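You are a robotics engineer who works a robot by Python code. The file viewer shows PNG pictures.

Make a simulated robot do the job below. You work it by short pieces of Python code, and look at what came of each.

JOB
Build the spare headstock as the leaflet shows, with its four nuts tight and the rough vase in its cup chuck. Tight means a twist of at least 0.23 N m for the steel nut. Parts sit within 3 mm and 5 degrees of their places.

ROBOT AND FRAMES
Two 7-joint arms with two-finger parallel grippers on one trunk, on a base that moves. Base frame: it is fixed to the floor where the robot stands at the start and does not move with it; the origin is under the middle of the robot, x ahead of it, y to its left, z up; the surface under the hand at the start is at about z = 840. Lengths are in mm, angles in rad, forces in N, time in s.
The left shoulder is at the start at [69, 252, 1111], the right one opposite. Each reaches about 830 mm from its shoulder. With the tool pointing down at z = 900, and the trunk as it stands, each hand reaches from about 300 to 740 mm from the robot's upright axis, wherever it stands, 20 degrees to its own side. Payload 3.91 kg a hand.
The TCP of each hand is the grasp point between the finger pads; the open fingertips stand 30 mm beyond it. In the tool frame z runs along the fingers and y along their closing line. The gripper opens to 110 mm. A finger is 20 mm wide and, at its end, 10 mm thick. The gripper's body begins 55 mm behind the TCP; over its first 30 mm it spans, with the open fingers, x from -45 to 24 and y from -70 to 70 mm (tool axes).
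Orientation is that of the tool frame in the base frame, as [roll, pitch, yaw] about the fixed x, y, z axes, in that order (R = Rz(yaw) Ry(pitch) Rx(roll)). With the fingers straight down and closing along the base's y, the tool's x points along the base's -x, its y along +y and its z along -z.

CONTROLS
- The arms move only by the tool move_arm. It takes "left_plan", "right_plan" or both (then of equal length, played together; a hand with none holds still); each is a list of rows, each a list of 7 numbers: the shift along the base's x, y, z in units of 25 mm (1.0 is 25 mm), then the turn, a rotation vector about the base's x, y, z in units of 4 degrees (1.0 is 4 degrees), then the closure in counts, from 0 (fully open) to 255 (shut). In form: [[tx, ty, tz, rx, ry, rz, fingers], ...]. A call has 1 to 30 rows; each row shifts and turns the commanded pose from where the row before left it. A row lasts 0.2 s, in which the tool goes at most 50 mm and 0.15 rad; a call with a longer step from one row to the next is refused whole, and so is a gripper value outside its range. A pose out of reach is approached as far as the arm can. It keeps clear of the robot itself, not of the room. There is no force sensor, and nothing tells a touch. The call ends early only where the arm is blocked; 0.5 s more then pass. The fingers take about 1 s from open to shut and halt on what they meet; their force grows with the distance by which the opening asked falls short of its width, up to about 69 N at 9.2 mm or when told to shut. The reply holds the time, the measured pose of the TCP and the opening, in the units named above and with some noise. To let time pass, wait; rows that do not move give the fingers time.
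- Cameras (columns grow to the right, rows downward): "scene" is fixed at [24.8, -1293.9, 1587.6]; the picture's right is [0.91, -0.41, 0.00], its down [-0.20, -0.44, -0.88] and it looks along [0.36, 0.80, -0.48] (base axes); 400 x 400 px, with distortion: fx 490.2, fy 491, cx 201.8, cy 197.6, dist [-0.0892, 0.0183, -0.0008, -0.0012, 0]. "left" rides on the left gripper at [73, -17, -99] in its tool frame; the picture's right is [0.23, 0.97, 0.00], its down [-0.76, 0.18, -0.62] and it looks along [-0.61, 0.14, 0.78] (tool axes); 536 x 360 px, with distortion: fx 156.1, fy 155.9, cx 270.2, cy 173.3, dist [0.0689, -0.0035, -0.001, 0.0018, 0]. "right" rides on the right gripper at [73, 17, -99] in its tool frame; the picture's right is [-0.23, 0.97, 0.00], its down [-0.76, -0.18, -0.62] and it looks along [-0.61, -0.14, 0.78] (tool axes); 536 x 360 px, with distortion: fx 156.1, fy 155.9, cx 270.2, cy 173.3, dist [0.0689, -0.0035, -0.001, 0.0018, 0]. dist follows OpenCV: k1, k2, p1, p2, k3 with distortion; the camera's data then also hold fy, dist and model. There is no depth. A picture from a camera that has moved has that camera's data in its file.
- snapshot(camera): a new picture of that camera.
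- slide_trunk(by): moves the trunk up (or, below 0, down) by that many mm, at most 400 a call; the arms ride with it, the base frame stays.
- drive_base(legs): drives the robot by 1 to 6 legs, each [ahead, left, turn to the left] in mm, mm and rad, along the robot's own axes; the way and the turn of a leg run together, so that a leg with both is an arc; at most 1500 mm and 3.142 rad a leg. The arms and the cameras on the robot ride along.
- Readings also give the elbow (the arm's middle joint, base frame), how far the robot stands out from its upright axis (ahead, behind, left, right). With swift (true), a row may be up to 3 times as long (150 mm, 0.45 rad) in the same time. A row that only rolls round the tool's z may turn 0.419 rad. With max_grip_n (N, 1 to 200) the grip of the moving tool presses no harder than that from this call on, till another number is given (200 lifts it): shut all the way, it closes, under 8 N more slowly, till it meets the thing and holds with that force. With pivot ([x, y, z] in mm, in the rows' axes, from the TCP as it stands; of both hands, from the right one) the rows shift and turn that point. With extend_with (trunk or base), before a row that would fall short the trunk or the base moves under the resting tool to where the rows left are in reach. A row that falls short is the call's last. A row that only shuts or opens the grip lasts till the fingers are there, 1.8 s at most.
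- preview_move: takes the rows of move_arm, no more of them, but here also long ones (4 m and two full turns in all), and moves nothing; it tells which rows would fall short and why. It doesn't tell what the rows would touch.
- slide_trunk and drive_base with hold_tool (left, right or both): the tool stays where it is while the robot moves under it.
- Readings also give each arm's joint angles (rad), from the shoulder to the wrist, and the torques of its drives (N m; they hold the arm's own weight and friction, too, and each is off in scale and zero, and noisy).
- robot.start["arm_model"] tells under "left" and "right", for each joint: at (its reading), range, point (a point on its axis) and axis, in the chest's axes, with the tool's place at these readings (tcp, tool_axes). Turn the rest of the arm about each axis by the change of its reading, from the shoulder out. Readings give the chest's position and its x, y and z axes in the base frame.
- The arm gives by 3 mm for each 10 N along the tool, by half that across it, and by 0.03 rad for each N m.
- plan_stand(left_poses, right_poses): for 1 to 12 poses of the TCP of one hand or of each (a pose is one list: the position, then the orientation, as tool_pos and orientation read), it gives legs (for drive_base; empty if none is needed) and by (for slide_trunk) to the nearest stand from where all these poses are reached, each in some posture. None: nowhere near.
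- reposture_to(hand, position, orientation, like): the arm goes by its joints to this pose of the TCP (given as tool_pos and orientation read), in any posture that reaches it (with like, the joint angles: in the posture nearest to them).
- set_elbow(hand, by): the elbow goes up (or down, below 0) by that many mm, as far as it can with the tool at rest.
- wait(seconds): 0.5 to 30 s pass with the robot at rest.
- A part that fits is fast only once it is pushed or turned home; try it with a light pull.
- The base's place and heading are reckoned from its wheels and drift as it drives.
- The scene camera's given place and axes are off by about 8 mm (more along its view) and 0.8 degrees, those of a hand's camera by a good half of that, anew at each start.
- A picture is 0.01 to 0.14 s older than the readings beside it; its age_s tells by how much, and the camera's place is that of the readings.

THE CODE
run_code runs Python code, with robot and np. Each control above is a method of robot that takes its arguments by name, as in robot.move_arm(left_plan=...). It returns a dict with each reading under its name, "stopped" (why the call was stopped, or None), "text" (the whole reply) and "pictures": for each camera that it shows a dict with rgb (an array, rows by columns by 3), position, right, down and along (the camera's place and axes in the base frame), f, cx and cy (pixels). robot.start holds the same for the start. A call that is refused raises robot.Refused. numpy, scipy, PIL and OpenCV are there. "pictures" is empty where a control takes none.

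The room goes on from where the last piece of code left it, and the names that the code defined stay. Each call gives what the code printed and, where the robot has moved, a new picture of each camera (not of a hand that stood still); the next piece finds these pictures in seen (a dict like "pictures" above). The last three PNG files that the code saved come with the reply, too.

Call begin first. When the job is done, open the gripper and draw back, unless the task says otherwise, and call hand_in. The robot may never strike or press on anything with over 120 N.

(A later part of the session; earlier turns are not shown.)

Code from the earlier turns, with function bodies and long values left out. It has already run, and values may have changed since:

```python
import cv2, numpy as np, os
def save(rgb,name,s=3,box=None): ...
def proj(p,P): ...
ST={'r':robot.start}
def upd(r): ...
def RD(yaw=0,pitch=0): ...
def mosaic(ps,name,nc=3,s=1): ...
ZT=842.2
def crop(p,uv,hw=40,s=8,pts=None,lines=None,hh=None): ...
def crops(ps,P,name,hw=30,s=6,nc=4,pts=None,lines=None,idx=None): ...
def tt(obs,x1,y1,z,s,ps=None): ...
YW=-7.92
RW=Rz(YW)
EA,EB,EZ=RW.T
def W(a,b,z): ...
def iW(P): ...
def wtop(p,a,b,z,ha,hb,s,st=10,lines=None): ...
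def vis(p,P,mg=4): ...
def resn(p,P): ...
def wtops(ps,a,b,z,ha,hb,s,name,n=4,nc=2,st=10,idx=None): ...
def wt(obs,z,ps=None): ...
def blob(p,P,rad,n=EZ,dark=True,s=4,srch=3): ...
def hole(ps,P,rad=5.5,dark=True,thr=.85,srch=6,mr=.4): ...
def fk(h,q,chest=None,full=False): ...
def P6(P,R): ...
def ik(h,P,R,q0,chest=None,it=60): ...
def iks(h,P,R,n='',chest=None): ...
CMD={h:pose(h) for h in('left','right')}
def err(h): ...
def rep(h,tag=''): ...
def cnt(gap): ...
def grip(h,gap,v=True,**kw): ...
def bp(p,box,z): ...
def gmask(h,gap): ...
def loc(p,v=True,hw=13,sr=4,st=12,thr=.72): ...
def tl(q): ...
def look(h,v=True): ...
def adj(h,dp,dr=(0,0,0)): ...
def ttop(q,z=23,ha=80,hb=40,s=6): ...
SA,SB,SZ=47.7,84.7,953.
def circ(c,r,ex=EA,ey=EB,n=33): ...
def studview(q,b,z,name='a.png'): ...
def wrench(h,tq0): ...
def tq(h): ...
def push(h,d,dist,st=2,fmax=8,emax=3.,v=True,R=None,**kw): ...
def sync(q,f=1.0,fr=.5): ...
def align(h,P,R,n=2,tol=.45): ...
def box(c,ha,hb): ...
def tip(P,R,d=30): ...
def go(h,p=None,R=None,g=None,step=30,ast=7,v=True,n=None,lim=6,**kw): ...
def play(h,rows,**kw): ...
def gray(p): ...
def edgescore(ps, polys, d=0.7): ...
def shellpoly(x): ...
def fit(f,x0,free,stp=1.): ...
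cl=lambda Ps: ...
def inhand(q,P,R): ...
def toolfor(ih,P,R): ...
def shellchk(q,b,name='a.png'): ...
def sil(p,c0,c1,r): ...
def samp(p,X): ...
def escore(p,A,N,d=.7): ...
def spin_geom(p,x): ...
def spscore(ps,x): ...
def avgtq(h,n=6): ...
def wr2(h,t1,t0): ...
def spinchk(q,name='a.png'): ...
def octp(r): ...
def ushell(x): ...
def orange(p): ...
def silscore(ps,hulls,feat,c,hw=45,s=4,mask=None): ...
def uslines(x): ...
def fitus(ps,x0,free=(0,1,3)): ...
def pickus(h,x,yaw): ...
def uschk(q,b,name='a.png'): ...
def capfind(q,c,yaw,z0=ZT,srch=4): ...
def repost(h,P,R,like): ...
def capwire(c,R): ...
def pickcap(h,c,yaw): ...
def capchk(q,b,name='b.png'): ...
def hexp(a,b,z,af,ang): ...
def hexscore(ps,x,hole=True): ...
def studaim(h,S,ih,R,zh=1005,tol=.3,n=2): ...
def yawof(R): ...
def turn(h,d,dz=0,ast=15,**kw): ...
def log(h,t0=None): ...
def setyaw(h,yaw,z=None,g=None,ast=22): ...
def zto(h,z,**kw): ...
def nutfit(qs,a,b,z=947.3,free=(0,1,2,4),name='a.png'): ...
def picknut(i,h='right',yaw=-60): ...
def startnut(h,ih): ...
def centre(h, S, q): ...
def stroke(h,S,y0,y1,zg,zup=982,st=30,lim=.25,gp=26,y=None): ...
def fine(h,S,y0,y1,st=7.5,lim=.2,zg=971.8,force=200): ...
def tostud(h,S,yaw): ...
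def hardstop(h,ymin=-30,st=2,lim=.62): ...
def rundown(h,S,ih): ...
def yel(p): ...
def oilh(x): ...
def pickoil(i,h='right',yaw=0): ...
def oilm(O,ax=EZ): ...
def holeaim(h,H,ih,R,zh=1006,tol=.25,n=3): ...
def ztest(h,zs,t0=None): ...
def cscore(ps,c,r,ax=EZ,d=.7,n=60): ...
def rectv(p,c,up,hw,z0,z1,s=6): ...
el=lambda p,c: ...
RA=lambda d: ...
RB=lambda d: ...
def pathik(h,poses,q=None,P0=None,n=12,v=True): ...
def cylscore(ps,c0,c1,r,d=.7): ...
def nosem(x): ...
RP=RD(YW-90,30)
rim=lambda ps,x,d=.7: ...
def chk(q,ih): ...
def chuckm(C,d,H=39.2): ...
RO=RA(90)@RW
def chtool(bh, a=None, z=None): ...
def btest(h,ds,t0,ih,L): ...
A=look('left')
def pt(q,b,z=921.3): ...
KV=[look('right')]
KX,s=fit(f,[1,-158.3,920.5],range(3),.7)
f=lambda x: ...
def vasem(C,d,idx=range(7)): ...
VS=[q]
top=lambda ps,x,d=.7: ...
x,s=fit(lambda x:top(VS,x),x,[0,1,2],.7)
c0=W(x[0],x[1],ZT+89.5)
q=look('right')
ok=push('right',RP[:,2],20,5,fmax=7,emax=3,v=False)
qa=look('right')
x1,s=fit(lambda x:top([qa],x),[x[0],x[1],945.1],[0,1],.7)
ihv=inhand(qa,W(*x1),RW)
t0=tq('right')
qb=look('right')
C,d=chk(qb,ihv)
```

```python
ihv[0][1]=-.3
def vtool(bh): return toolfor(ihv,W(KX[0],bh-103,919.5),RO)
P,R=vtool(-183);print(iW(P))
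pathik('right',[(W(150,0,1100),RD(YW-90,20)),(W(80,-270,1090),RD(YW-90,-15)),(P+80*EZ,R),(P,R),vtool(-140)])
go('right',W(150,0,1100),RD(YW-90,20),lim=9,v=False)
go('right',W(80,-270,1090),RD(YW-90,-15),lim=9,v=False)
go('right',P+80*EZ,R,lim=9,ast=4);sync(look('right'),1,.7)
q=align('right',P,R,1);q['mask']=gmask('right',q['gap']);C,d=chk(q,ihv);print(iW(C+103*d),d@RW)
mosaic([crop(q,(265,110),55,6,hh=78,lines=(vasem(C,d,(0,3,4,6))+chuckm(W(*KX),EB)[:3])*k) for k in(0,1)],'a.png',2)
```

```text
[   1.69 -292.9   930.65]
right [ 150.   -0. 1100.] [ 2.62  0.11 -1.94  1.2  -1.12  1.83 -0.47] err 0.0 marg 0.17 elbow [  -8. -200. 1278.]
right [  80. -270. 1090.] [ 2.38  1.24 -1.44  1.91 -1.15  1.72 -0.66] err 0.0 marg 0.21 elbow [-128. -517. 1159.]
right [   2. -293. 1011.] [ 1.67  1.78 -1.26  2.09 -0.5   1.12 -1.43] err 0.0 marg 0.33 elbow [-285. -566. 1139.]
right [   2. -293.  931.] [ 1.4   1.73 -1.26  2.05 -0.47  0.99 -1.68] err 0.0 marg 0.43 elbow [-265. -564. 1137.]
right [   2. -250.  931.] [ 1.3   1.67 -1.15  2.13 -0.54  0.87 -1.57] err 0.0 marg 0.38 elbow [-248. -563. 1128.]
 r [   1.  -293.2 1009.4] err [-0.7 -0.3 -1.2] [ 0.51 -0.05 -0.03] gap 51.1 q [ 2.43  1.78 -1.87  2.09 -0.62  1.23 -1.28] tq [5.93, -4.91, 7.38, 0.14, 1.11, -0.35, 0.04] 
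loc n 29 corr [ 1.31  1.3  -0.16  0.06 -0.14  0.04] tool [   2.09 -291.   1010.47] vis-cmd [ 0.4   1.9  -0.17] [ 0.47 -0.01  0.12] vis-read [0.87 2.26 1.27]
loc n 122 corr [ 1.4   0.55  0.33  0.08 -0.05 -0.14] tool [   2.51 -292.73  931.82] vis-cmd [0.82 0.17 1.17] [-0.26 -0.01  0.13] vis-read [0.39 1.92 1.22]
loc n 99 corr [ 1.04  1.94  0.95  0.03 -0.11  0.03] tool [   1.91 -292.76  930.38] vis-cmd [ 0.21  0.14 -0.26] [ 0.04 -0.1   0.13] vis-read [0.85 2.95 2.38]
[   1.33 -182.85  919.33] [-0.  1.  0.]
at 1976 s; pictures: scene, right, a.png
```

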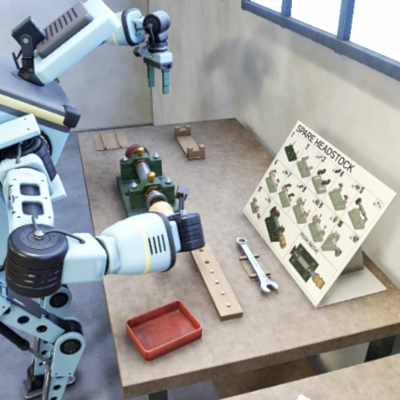

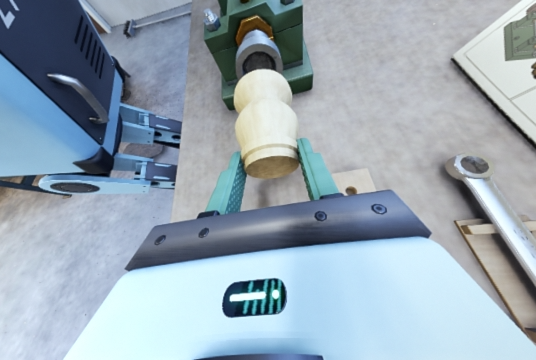

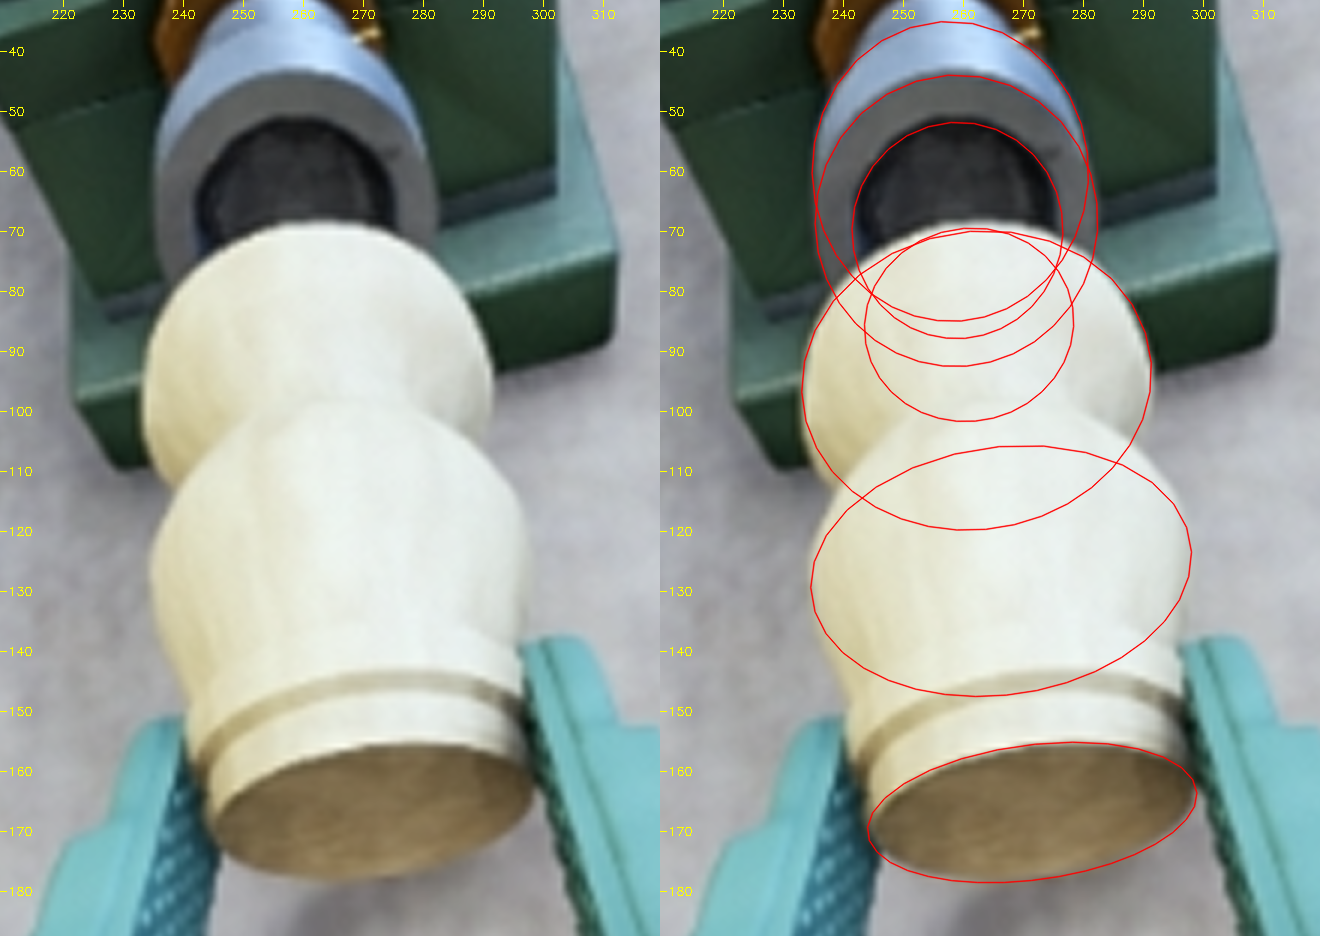

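```python
go('right',CMD['right'][0]+19*EB+.4*EZ,step=6,v=False)
q=look('right');C,d=chk(q,ihv);print(iW(C+103*d),d@RW)
e=W(KX[0],0,919.8)-(C+103*d);e=e-EB*(e@EB);print(e@RW)
if np.linalg.norm(e)>.5:
    go('right',CMD['right'][0]+.7*e,v=False);q=look('right');C,d=chk(q,ihv);print(iW(C+103*d),d@RW)
t0v=tq('right')
ok=push('right',EB,18,1.5,fmax=7,emax=5)
q=look('right');C,d=chk(q,ihv);print(iW(C+103*d),d@RW)
mosaic([crop(q,(265,110),55,6,hh=78,lines=(vasem(C,d,(0,3,4,6))+chuckm(W(*KX),EB)[:3])*k) for k in(0,1)],'a.png',2)
```

```text
loc n 110 corr [ 0.98  0.96 -0.3   0.08 -0.12  0.03] tool [   1.38 -273.5   930.52] vis-cmd [-0.32  0.4  -0.53] [ 0.06 -0.13  0.12] vis-read [0.42 3.34 0.32]
[   0.84 -163.59  919.48] [-0.  1.  0.]
[ 0.5  -0.    0.32]
loc n 106 corr [ 0.71  2.2  -0.33  0.07 -0.08 -0.03] tool [   1.59 -273.59  931.13] vis-cmd [-0.45  0.31 -0.14] [ 0.08 -0.12  0.14] vis-read [0.54 3.24 0.43]
[   1.01 -163.68  920.14] [-0.  1.  0.]
  [   2.  -272.4  931.3] err [-0.2 -2.6 -2.5] [-0.1 -0.1  0.3] F [0. 0. 0.] M [0. 0. 0.]
  [   2.  -270.9  931.3] err [-0.9 -1.4  0.2] [-0.1 -0.1  0.1] F [ 1.9  1.3 -0.5] M [0.02 0.19 0.29]
  [   2.  -269.4  931.3] err [-0.8 -3.2 -1.5] [-0.1 -0.1  0.3] F [ 0.6 -0.  -0.4] M [0.09 0.07 0.1 ]
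  [   2.  -267.9  931.3] err [-1.  -3.3 -0.2] [-0.1 -0.1  0.1] F [ 0.4  0.5 -0.8] M [0.19 0.05 0.08]
  [   2.  -266.4  931.3] err [-0.6 -3.1 -0.6] [ 0.1 -0.1  0.2] F [-0.1 -1.8 -0.1] M [ 0.13 -0.01  0.03]
  [   2.  -264.9  931.3] err [-0.3 -1.3 -0.2] [ 0.2 -0.1  0.1] F [1.5 1.3 1.2] M [-0.06  0.11  0.06]
  [   2.  -263.4  931.3] err [ 0.1 -2.9 -0.9] [ 0.2 -0.1  0.3] F [0.2 0.6 1.1] M [ 0.05  0.03 -0.08]
  [   2.  -261.9  931.3] err [-1.1 -3.7 -0.5] [ 0.1 -0.1 -0. ] F [ 4.1  0.8 -1.4] M [0.33 0.3  0.51]
  [   2.  -260.4  931.3] err [-1.  -2.4 -0.9] [ 0.2 -0.1  0.3] F [ 0.8 -0.2 -0.9] M [0.43 0.07 0.14]
  [   2.  -258.9  931.3] err [ 1.4 -2.3 -1.5] [ 0.3 -0.1  0.1] F [-0.6  1.1  0.3] M [ 0.   -0.07 -0.24]
  [   2.  -257.4  931.3] err [-1.  -3.5  0.5] [ 0.2 -0.1 -0.1] F [3.3 0.2 1. ] M [0.55 0.34 0.57]
  [   2.  -255.9  931.3] err [-1.1 -5.   0.4] [ 0.2 -0.2 -0.1] F [ 1.6 -2.9  3.9] M [-0.05  0.18  0.08]
loc n 89 corr [ 0.86  1.72 -0.12  0.05 -0.09 -0.04] tool [   1.89 -257.12  931.7 ] vis-cmd [-0.16 -1.23  0.43] [ 0.29 -0.18 -0.14] vis-read [ 1.03  3.78 -0.  ]
[   1.84 -147.17  921.11] [0.   1.   0.01]
at 1987 s; pictures: scene, right, a.png
```

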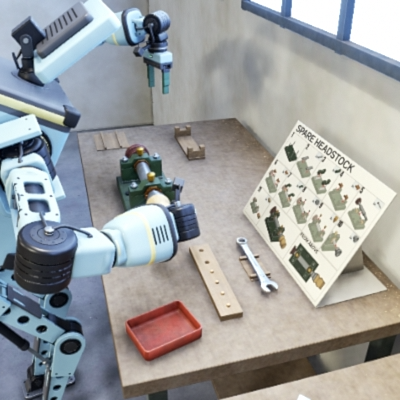

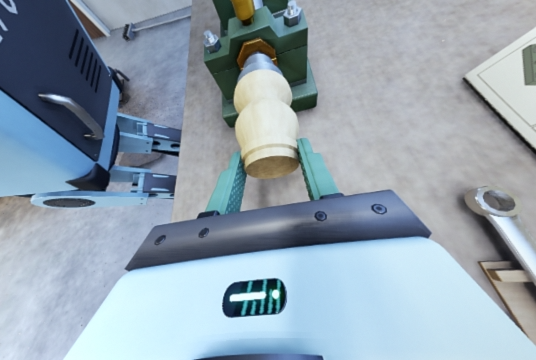

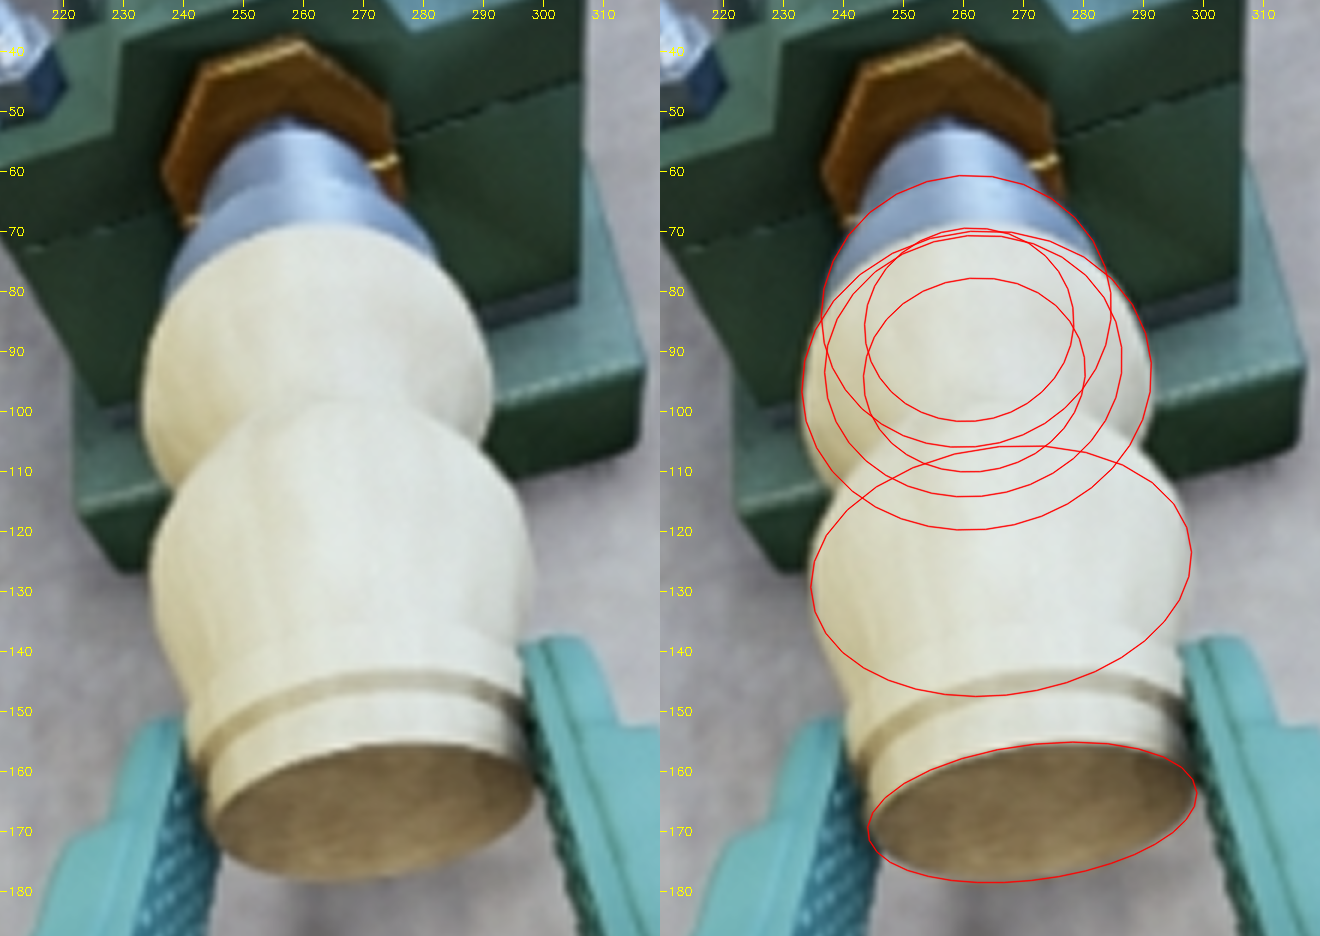

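```python
go('right',CMD['right'][0]+.3*EZ,v=False)
q=btest('right',[1.3,1.3,1.3],t0v,ihv,103)
pathik('left',[(W(90,50,1090),RD(YW+10)),(W(70,-70,1050),RD(YW-20))])
go('left',W(90,50,1090),RD(YW+10),lim=9,v=False,g=0);go('left',W(70,-70,1050),RD(YW-20),lim=9)
A=look('left')
mosaic([wtop(A,0,-160,920,45,70,7,10)],'a.png',1)
```

```text
cmd b -254.6 tool [   1.77 -257.    931.8 ] end [   1.73 -147.07  920.89] ax [0.1 0.1] F [ 0.1 -9.6  2.8  0.6  0.1  0.3]
cmd b -253.3 tool [   1.9  -256.89  931.84] end [   1.83 -146.97  920.81] ax [0.1 0.1] F [-2.1 -9.7  3.3  0.1 -0.1 -0.1]
cmd b -252.0 tool [   1.73 -256.82  931.8 ] end [   1.73 -146.92  920.69] ax [0.2 0. ] F [ -1.8 -12.5   2.9   0.2  -0.1  -0.2]
left [  90.   50. 1090.] [ 2.51  0.11 -1.63  1.37 -1.15  1.64 -1.84] err 0.0 marg 0.26 elbow [ -65.  315. 1245.]
left [  70.  -70. 1050.] [ 2.43 -0.21 -1.59  1.17 -1.22  1.62 -2.24] err 0.0 marg 0.20 elbow [ -55.  211. 1216.]
 l [  71.6  -59.7 1053.2] err [ 1.6 10.3  3.2] [0.2  0.12 2.79] gap 109.6 q [ 2.41 -0.18 -1.56  1.2  -1.25  1.65 -2.19] tq [17.98, 3.04, 7.06, -2.3, 0.1, 0.07, 0.11] 
Traceback (most recent call last):
  File "code159", line 4, in <module>
    go('left',W(90,50,1090),RD(YW+10),lim=9,v=False,g=0);go('left',W(70,-70,1050),RD(YW-20),lim=9)
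                                                         ~~^^^^^^^^^^^^^^^^^^^^^^^^^^^^^^^^^^^^^^^
  File "code44", line 12, in go
    CMD[h]=pose(h);raise RuntimeError(r['text'][:300])
                   ^^^^^^^^^^^^^^^^^^^^^^^^^^^^^^^^^^^
RuntimeError: time: 2003.7
left_tool_pos: [457.0, -131.9, 1053.2]
left_orientation: [3.139, -0.003, 2.703]
left_finger_gap: 109.6
left_joint angles: [2.407, -0.178, -1.56, 1.196, -1.251, 1.646, -2.194]
left_joint torques: [17.98, 3.04, 7.06, -2.3, 0.1, 0.07, 0.11]
left_elbow: [377.3, 161.2, 1215.0]
left hand out
at 2004 s; pictures: scene, left
```

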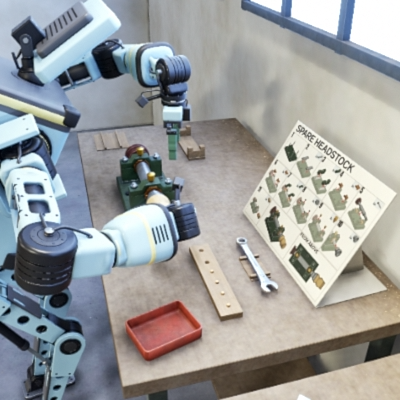

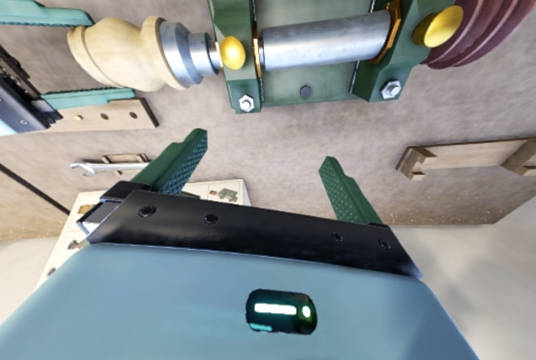

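```python
print([l for l in ST['r']['text'].split('\n') if not l.startswith(('left_','right_'))][:14]); print(ST['r']['stopped'])
A=look('left');sync(A,1,.7)
mosaic([wtop(A,0,-165,920,45,75,7,10)],'a.png',1)
q=btest('right',[0.01],t0v,ihv,103)
```

```text
['time: 2003.7', "left hand out of reach, approached as far as the arm can: row 5 (row 5: the arm would meet the robot's body; short by 12.0 mm and 0.052 rad)", "left joints allow a turn about the tool's z of: [0.698, 0.0]", 'trunk travel left (down, up): [-375.0, 139.0]', 'robot x, y, heading: [-1.3, 2.9, 0.005]', 'stands out: [506.0, 300.0, 315.0, 653.0]', 'chest position: [51.6, -1.7, 1118.0]', 'chest axes: [[0.8734, 0.0004, -0.4869], [0.0, 1.0, 0.001], [0.4869, -0.0009, 0.8734]]']
None
loc n 91 corr [ 0.97  0.08 -1.36  0.03 -0.02  0.05] tool [  72.45  -60.09 1053.39] vis-cmd [ 0.84 -0.36  0.19] [ 0.13  0.04 -0.03] vis-read [0.78 0.03 0.19]
cmd b -252.0 tool [   1.78 -256.63  931.7 ] end [   1.72 -146.72  920.73] ax [0.1 0.1] F [ -3.8 -11.9   4.8  -0.4  -0.2  -0.6]
at 2011 s; pictures: scene, a.png
```

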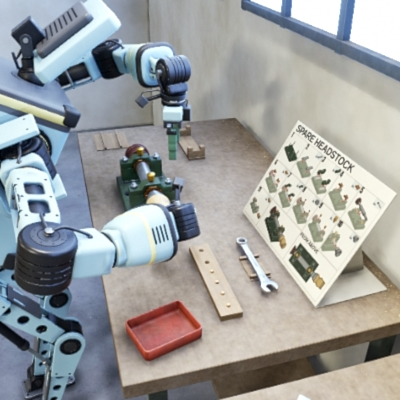

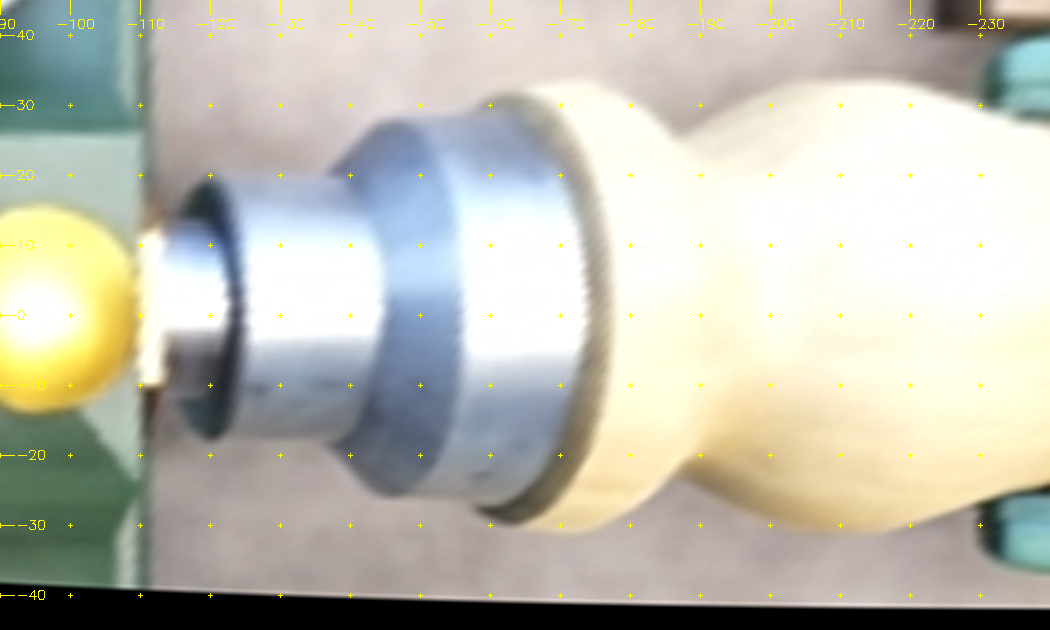

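```python
q=btest('right',[1.2,-3,-3,-1.5,-1,-1],t0v,ihv,103)
B=look('left')
mosaic([np.hstack([wtop(q_,0,-150,920,40,50,6,10),wtop(q_,0,-60,920,40,20,6,10)]) for q_ in (A,B)],'a.png',1)
```

```text
cmd b -250.8 tool [   2.05 -256.42  931.74] end [   1.9  -146.51  920.76] ax [0.1 0.1] F [ -3.2 -15.7   3.8   0.3  -0.1   0. ]
cmd b -253.8 tool [   1.84 -256.51  931.72] end [   1.72 -146.59  920.81] ax [0.1 0.1] F [ -3.  -10.5   3.9   0.4  -0.2  -0.2]
cmd b -256.8 tool [   1.76 -256.49  931.86] end [   1.71 -146.55  921.09] ax [0.1 0.2] F [-1.8 -2.2  2.3  0.5 -0.1 -0.2]
cmd b -258.3 tool [   2.11 -256.78  931.79] end [   1.89 -146.81  921.27] ax [0.  0.3] F [-1.5  1.   0.9  0.5  0.   0.1]
cmd b -259.3 tool [   1.94 -258.14  931.76] end [   1.8  -148.17  921.35] ax [0.1 0.4] F [-1.7  2.4  0.8  0.4 -0.1 -0.1]
cmd b -260.3 tool [   1.81 -258.59  931.8 ] end [   1.74 -148.62  921.38] ax [0.1 0.4] F [-1.5  2.6  1.7 -0.2 -0.2 -0.4]
loc n 94 corr [ 0.32  0.36 -0.61  0.01  0.02  0.04] tool [  72.57  -58.95 1053.28] vis-cmd [ 0.12  1.14 -0.11] [-0.01 -0.    0.02] vis-read [-1.08  0.9  -0.82]
at 2028 s; pictures: scene, a.png
```

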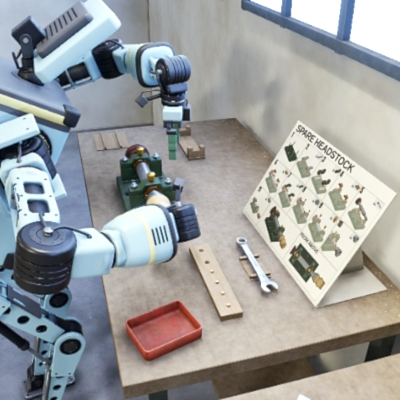

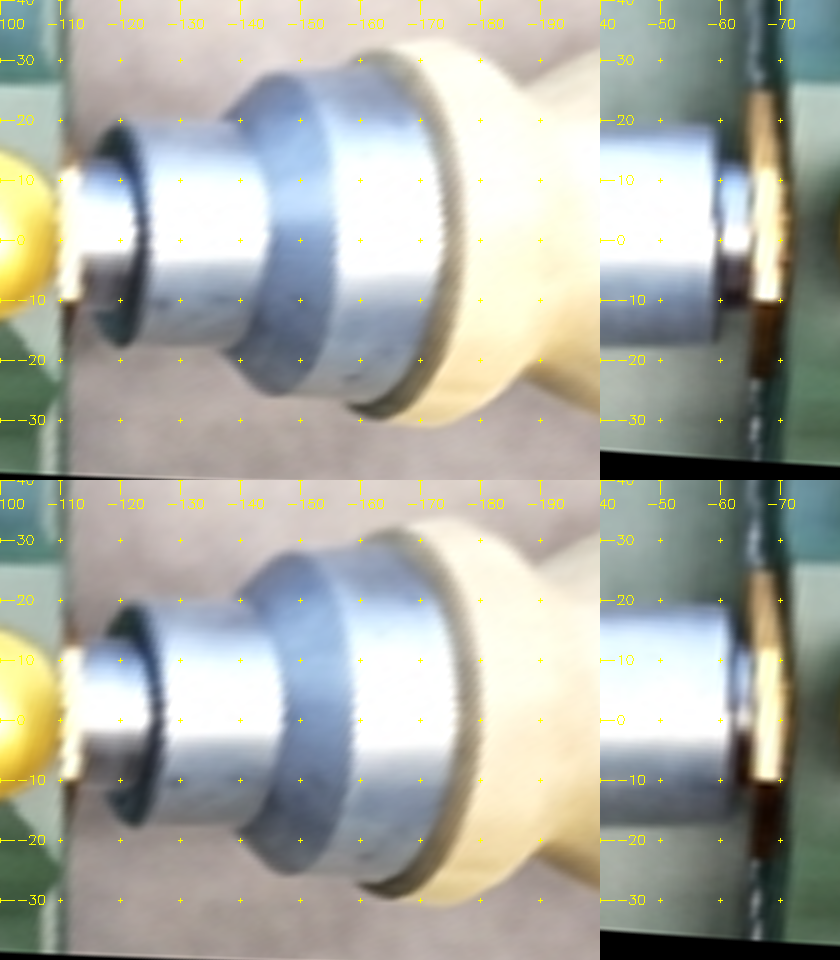

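```python
q=btest('right',[1.5],t0v,ihv,103)
grip('right',56);grip('right',85,v=False)
go('right',CMD['right'][0]-45*CMD['right'][1][:,2],step=9,v=False);FV=[look('right')]
B2=look('left')
C,d=chk(q,ihv);print(iW(C))
mosaic([crop(FV[0],proj(FV[0],C+50*d)[0],55,6,hh=60,lines=vasem(C,d,(0,3,4))),crop(B2,proj(B2,C+70*d)[0],60,6,lines=vasem(C,d,(0,3,4)))],'a.png',2) if False else None
save(np.hstack([crop(FV[0],proj(FV[0],C+50*d)[0],55,6,hh=60,lines=vasem(C,d,(0,3,4))),crop(B2,proj(B2,C+70*d)[0],90,6,hh=60,lines=vasem(C,d,(0,3,4)))]),'a.png',1)
```

```text
cmd b -258.8 tool [   1.92 -258.6   932.01] end [   1.84 -148.66  921.29] ax [0.1 0.2] F [-1.9 -2.9  1.1  0.3 -0.2 -0.1]
 r [   1.5 -260.9  930.8] err [-0.6 -2.1 -0.8] [ 0.11 -0.17 -0.18] gap 56.2 q [ 2.31  1.71 -2.05  2.12 -0.66  0.98 -1.46] tq [6.24, -3.5, 6.78, 1.68, 0.68, -0.12, 0.14] 
loc n 110 corr [ 1.32  1.51  0.56  0.05 -0.07 -0.09] tool [   2.47 -296.85  954.21] vis-cmd [0.25 0.95 0.22] [ 0.24 -0.23 -0.09] vis-read [-0.21  3.27 -0.29]
loc n 95 corr [ 0.24  0.36 -0.75  0.01  0.    0.03] tool [  72.53  -59.06 1053.16] vis-cmd [ 0.08  1.03 -0.23] [-0.   -0.02  0.01] vis-read [-0.67 -0.26 -1.44]
[   1.62 -251.65  920.89]
at 2038 s; pictures: scene, right, a.png
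```

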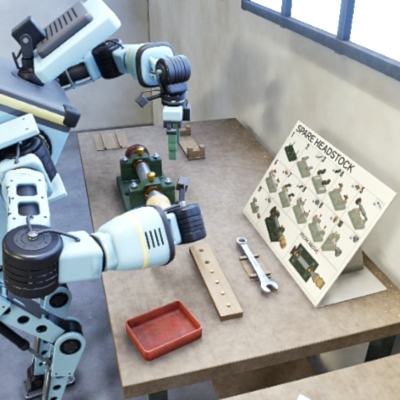

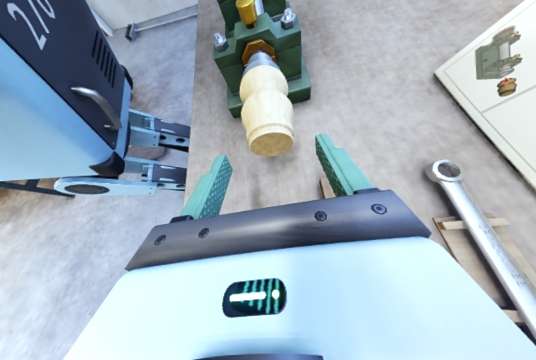

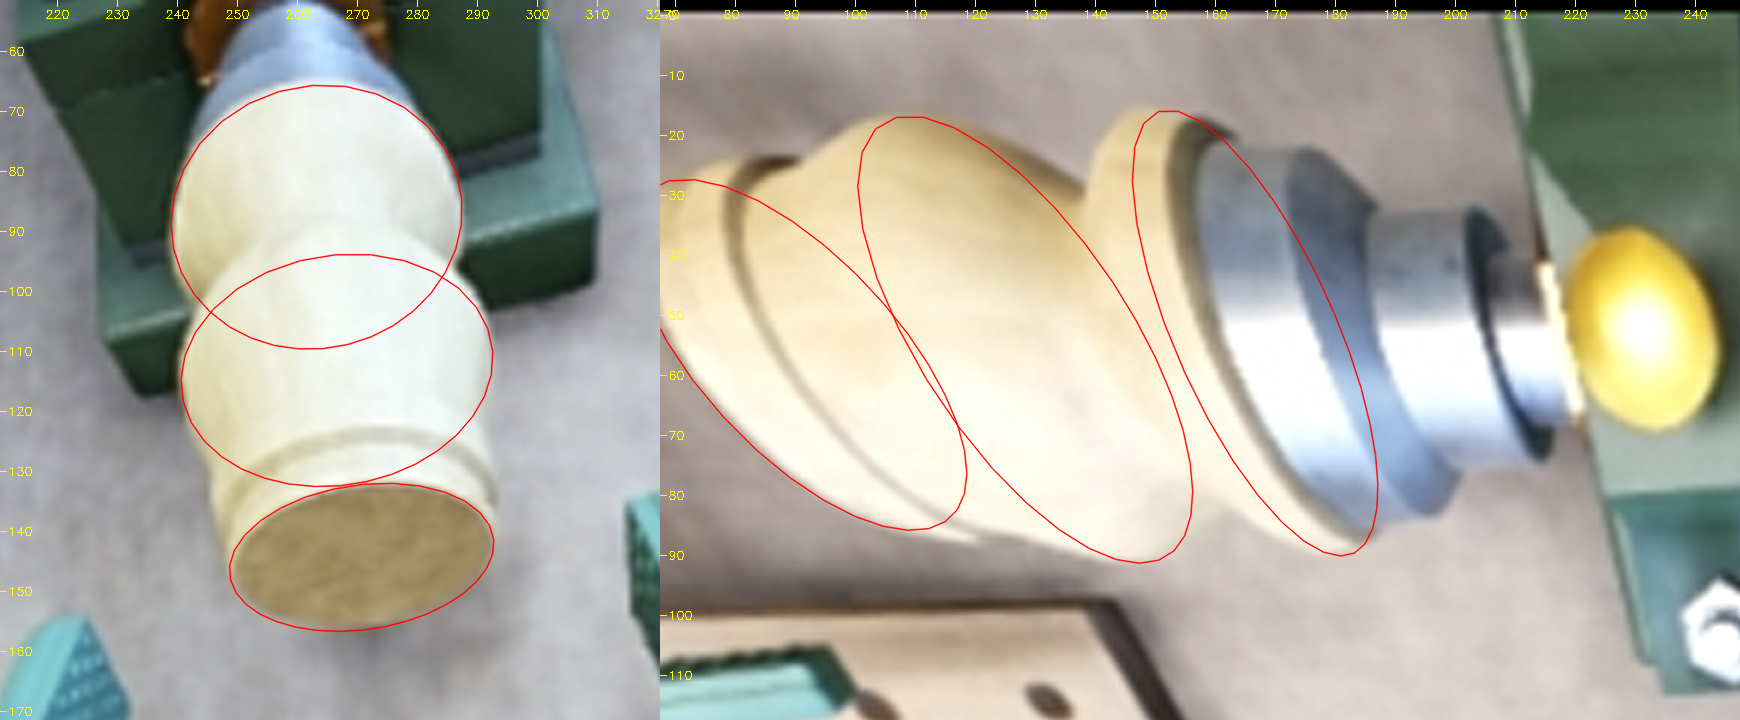

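```python
go('left',W(90,60,1100),RD(YW+10),lim=12,v=False);go('left',W(90,330,1110),RD(YW+20),lim=9,v=False)
go('right',W(0,-300,1060),RD(YW-90,-50),lim=9,v=False,g=0)
go('right',W(70,-120,1090),RD(YW-10,0),lim=9,v=False);FV.append(look('right'))
go('right',W(70,0,1075),RD(YW+0,15),lim=9,v=False);FV.append(look('right'))
ims=[]
for q in FV[1:]:
    ims.append(crop(q,proj(q,W(0,-40,920))[0],200,4,hh=100))
mosaic(ims,'a.png',1)
```

```text
loc n 72 corr [ 0.45  1.1   0.32  0.09 -0.02  0.07] tool [  69.81 -121.37 1089.42] vis-cmd [-0.19 -1.37 -0.58] [ 0.1   0.2  -0.19] vis-read [0.17 1.13 0.92]
loc n 117 corr [ 0.83 -0.2   0.55  0.04 -0.13  0.  ] tool [  69.33   -1.61 1073.82] vis-cmd [-0.67 -1.61 -1.18] [ 0.07 -0.19  0.13] vis-read [0.14 0.8  0.32]
at 2050 s; pictures: scene, right, left, a.png
```

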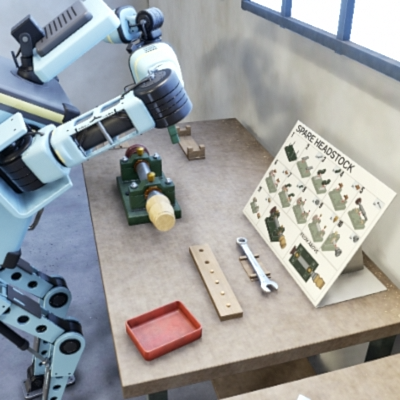

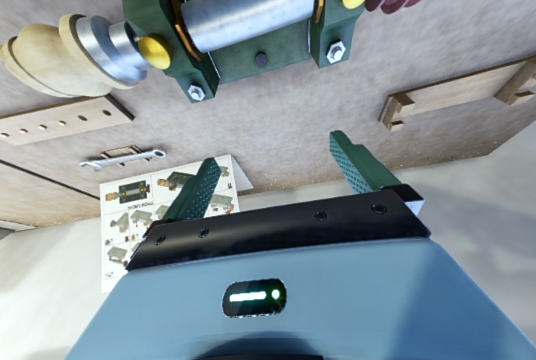

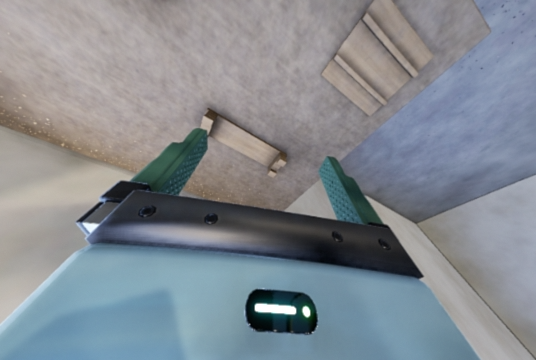

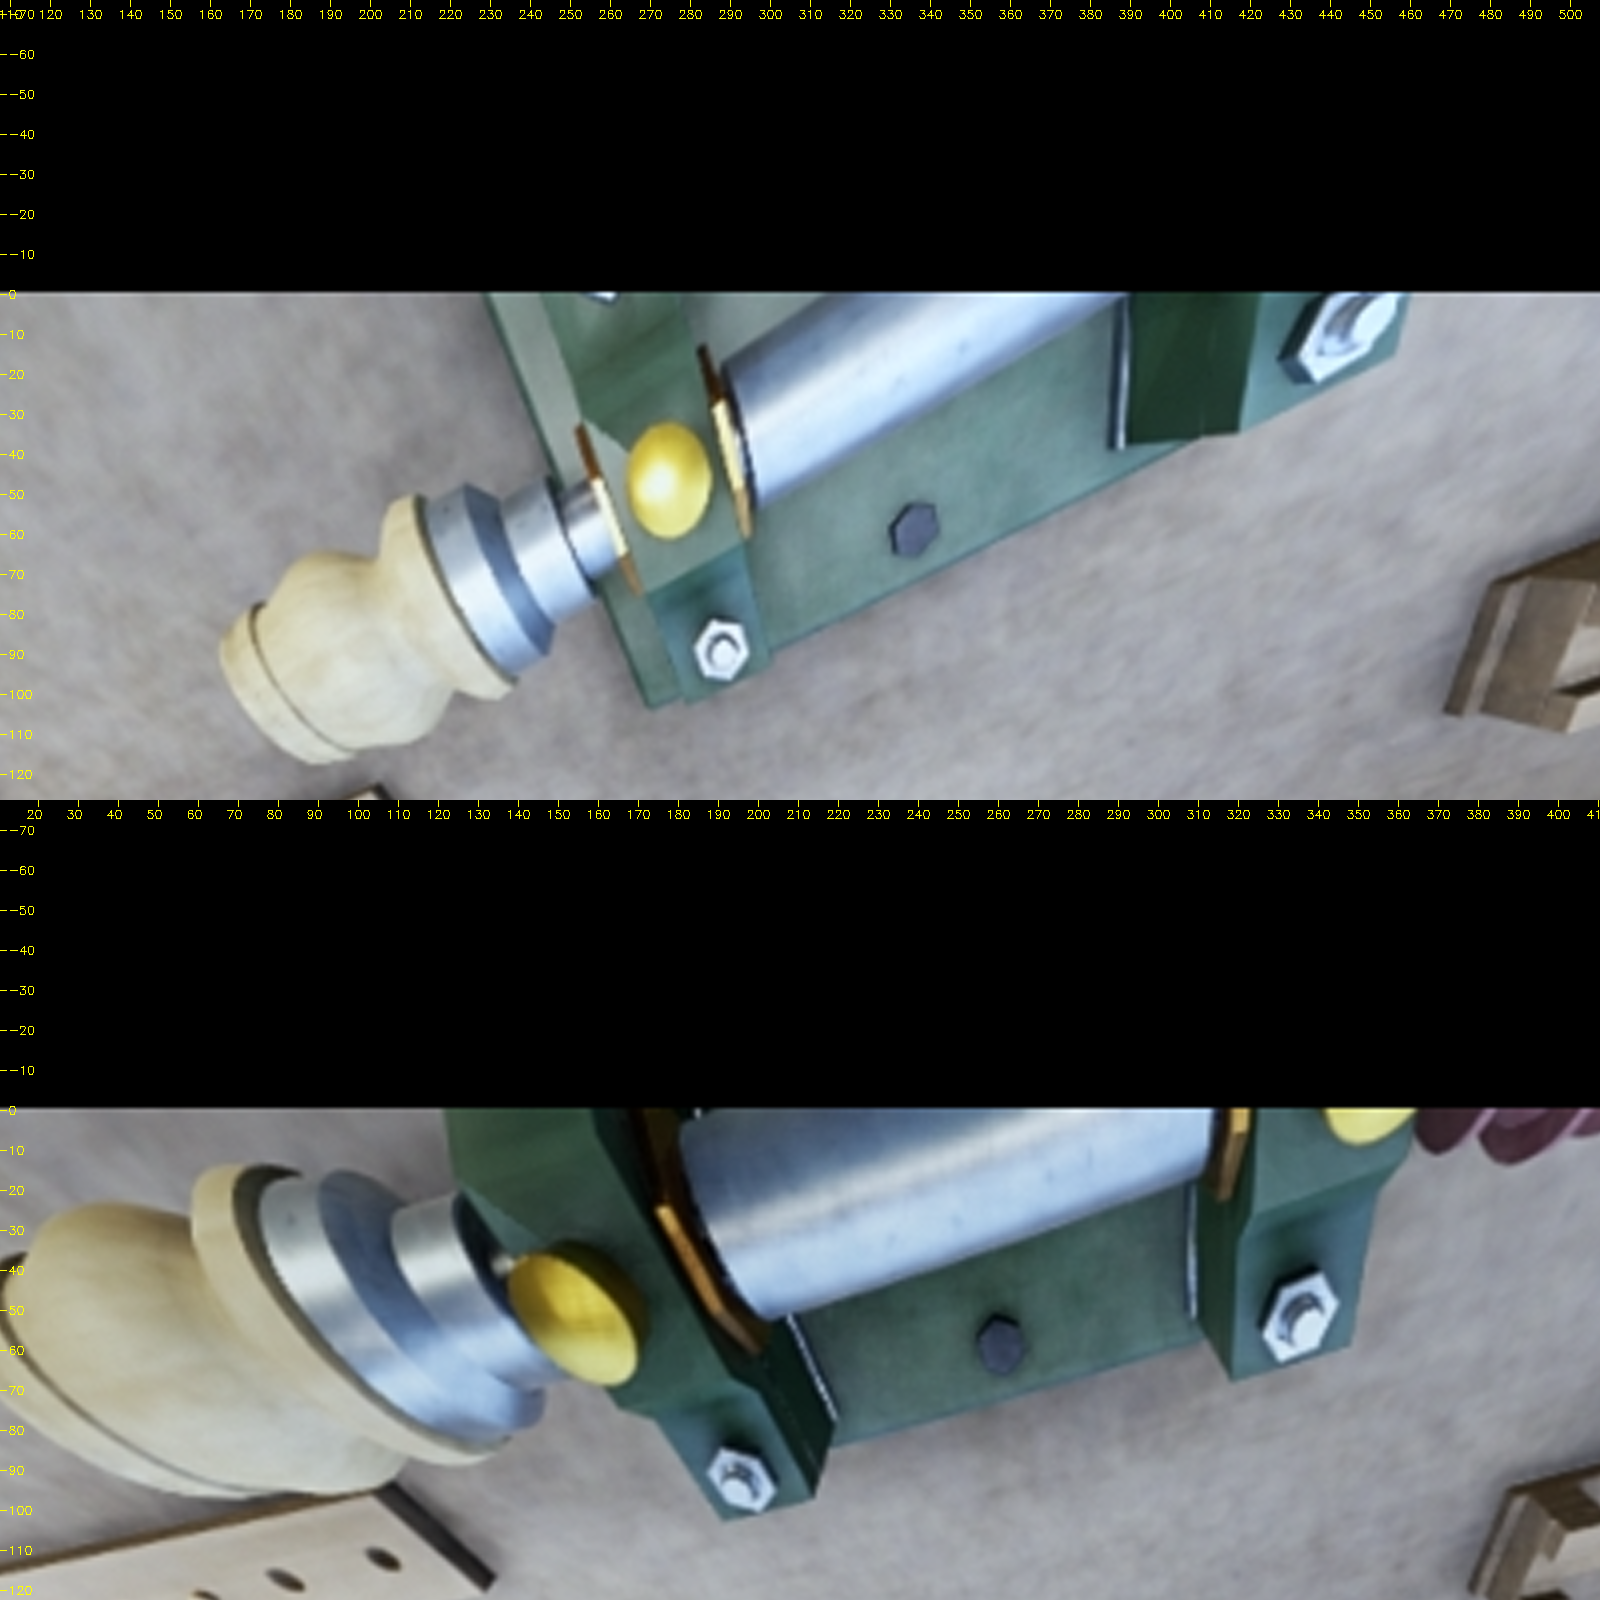

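```python
pathik('right',[(W(30,-20,1070),RD(YW+30,28))])
go('right',W(30,-20,1070),RD(YW+30,28),lim=12);FV.append(look('right'))
go('right',W(0,-50,1130),RD(YW-10,0),lim=12);FV.append(look('right'))
q=FV[-2]
def nutl(a,b): return [circ(W(a,b,937.4),9),circ(W(a,b,946),9),circ(W(a,b,SZ),4)]
mosaic([crop(q_,proj(q_,W(a,b,943))[0],18,12,lines=nutl(a,b)) for q_,a,b in ((q,-SA,85),(q,SA,85),(KV[0],-SA,-85),(KV[0],SA,-85))],'a.png',4)
save(np.ascontiguousarray(wtop(FV[-1],0,-45,930,95,225,4,50)),'b.png',1)
```

```text
right [  30.  -20. 1070.] [ 2.39  0.64 -1.44  2.27 -1.64  1.5  -1.87] err 0.0 marg 0.24 elbow [  -6. -369. 1204.]
 r [  29.5  -21.9 1069.1] err [-0.5 -1.9 -0.9] [ 0.21 -0.1  -0.03] gap 110.1 q [ 2.58  0.66 -1.64  2.28 -1.58  1.34 -1.86] tq [13.25, -1.06, 5.81, -3.24, -0.38, -0.13, 0.12] 
loc n 61 corr [ 0.35 -0.48  0.37 -0.02 -0.04 -0.06] tool [  29.61  -21.52 1068.67] vis-cmd [-0.39 -1.52 -1.33] [ 0.21 -0.04 -0.11] vis-read [-0.09  0.43 -0.33]
 r [  -0.8  -54.9 1129. ] err [-0.8 -4.9 -1. ] [ 0.24  0.19 -0.28] gap 110.1 q [ 2.7   0.59 -1.61  1.97 -0.98  1.65 -1.43] tq [14.44, -1.36, 5.64, -3.66, 0.01, -0.02, 0.13] 
loc: few 3
at 2054 s; pictures: scene, right, a.png, b.png
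```

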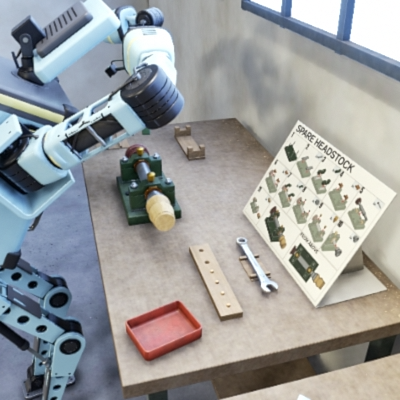

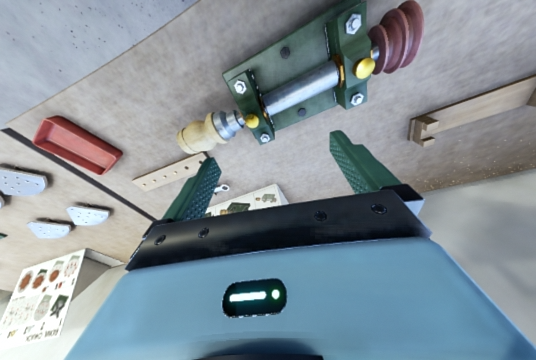

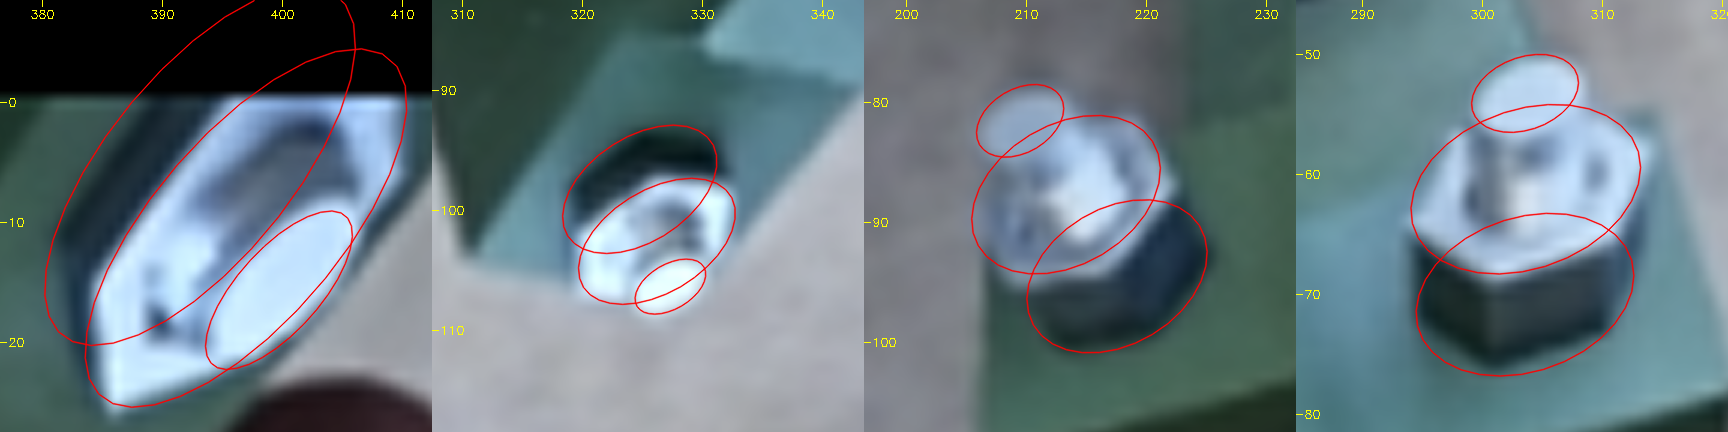

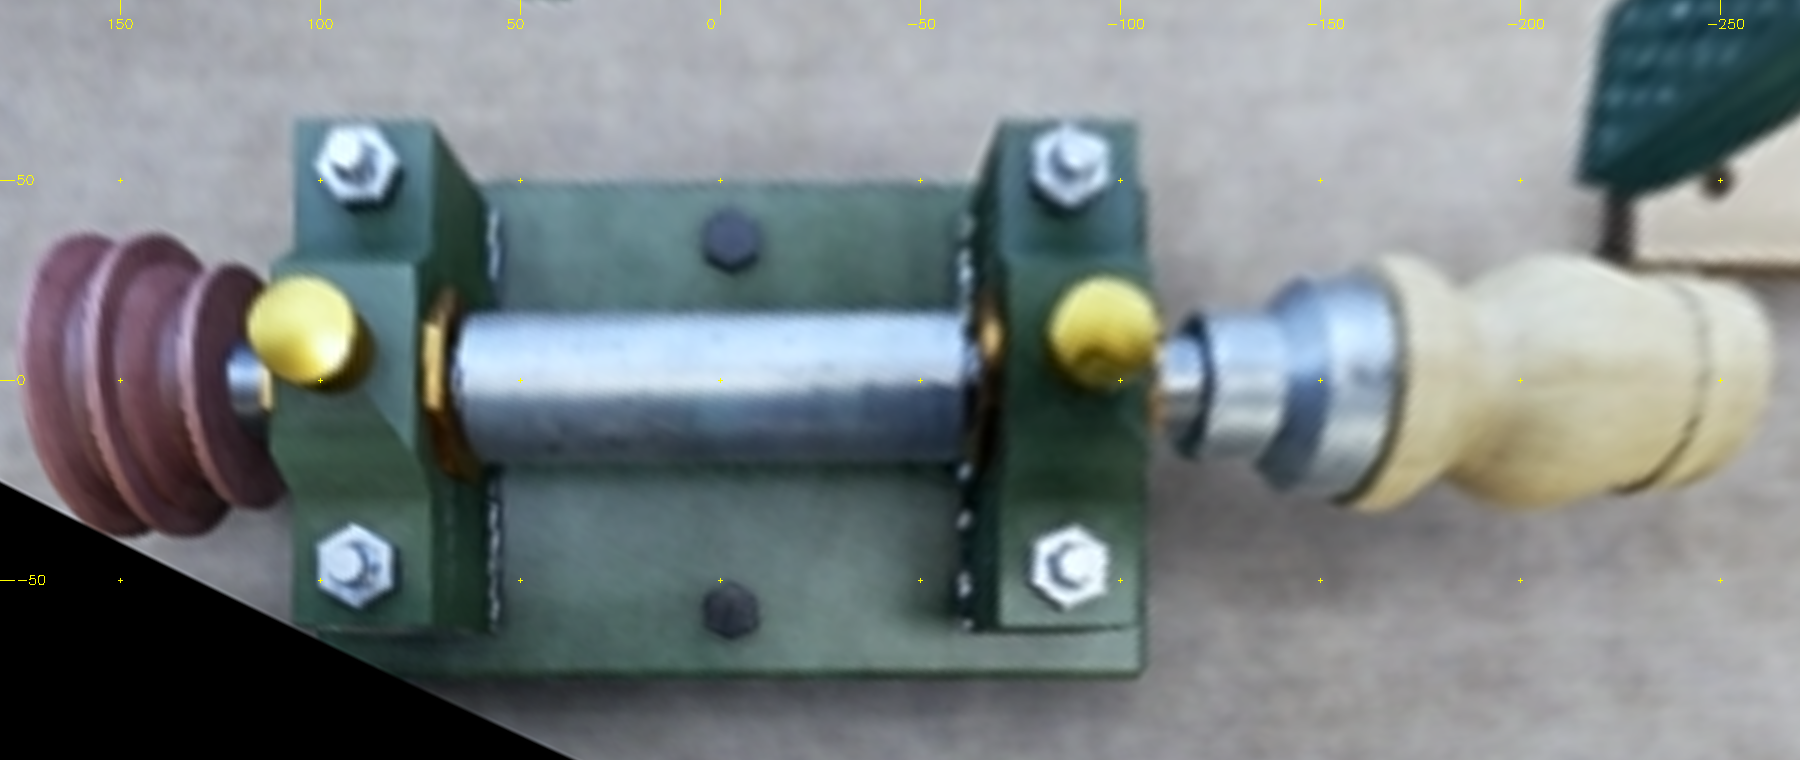

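```python
go('right',W(0,-340,1130),RD(YW-20,0),lim=12,g=0)
upd(robot.wait(seconds=5))
q=look('right');rep('left');rep('right')
save(crop(q,proj(q,C+60*d)[0],70,6,hh=50,lines=vasem(C,d,(0,3,4))),'a.png',1)
```

```text
r [  -1.2 -343.1 1127.4] err [-1.2 -3.1 -2.6] [ 0.24 -0.27 -0.02] gap 110.1 q [ 2.9   1.39 -1.78  2.08 -1.12  2.01 -1.88] tq [7.79, -9.57, 5.91, -1.87, -0.13, -0.01, 0.1] 
loc n 61 corr [ 0.6   0.44  0.29  0.04 -0.06 -0.  ] tool [  -0.87 -341.07 1127.96] vis-cmd [-0.87 -1.07 -2.04] [ 0.42 -0.33  0.05] vis-read [0.63 2.34 0.56]
 l [  89.9  329.4 1110.6] err [-0.1 -0.6  0.6] [-0.21 -0.2  -0.13] gap 109.6 q [ 2.5   0.74 -1.62  1.57 -1.26  1.8  -2.08] tq [18.04, -1.98, 7.43, -1.86, 0.08, -0.03, 0.15] 
 r [  -1.5 -343.4 1127.4] err [-1.5 -3.4 -2.6] [ 0.24 -0.27 -0.02] gap 110.1 q [ 2.9   1.39 -1.78  2.08 -1.12  2.01 -1.88] tq [8.42, -9.11, 5.63, -2.09, -0.06, -0.13, 0.08]
at 2062 s; pictures: scene, right, a.png
```

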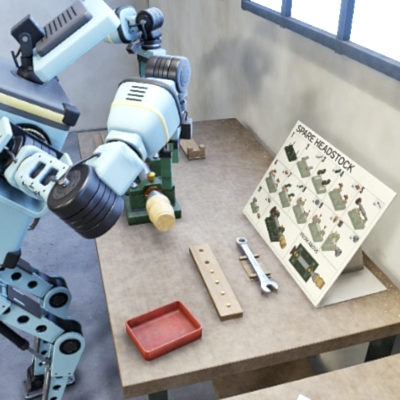

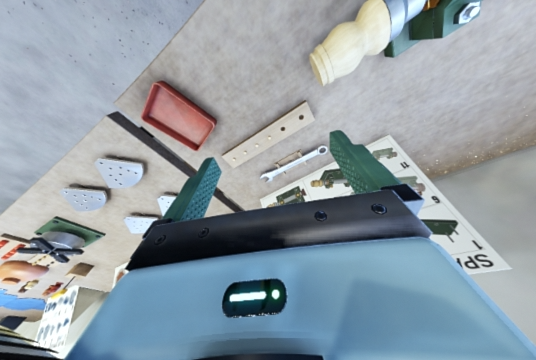

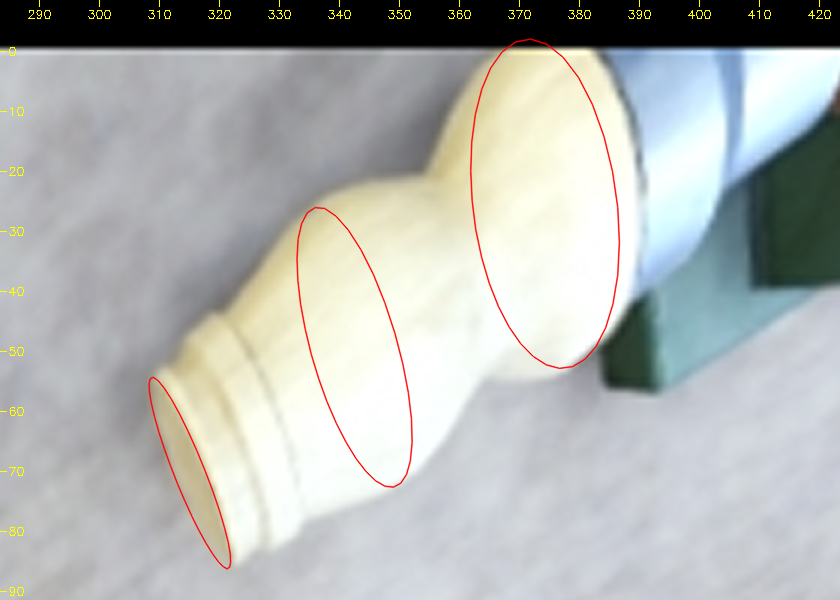

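Request:
hand_in()

```text
Handed in.
```

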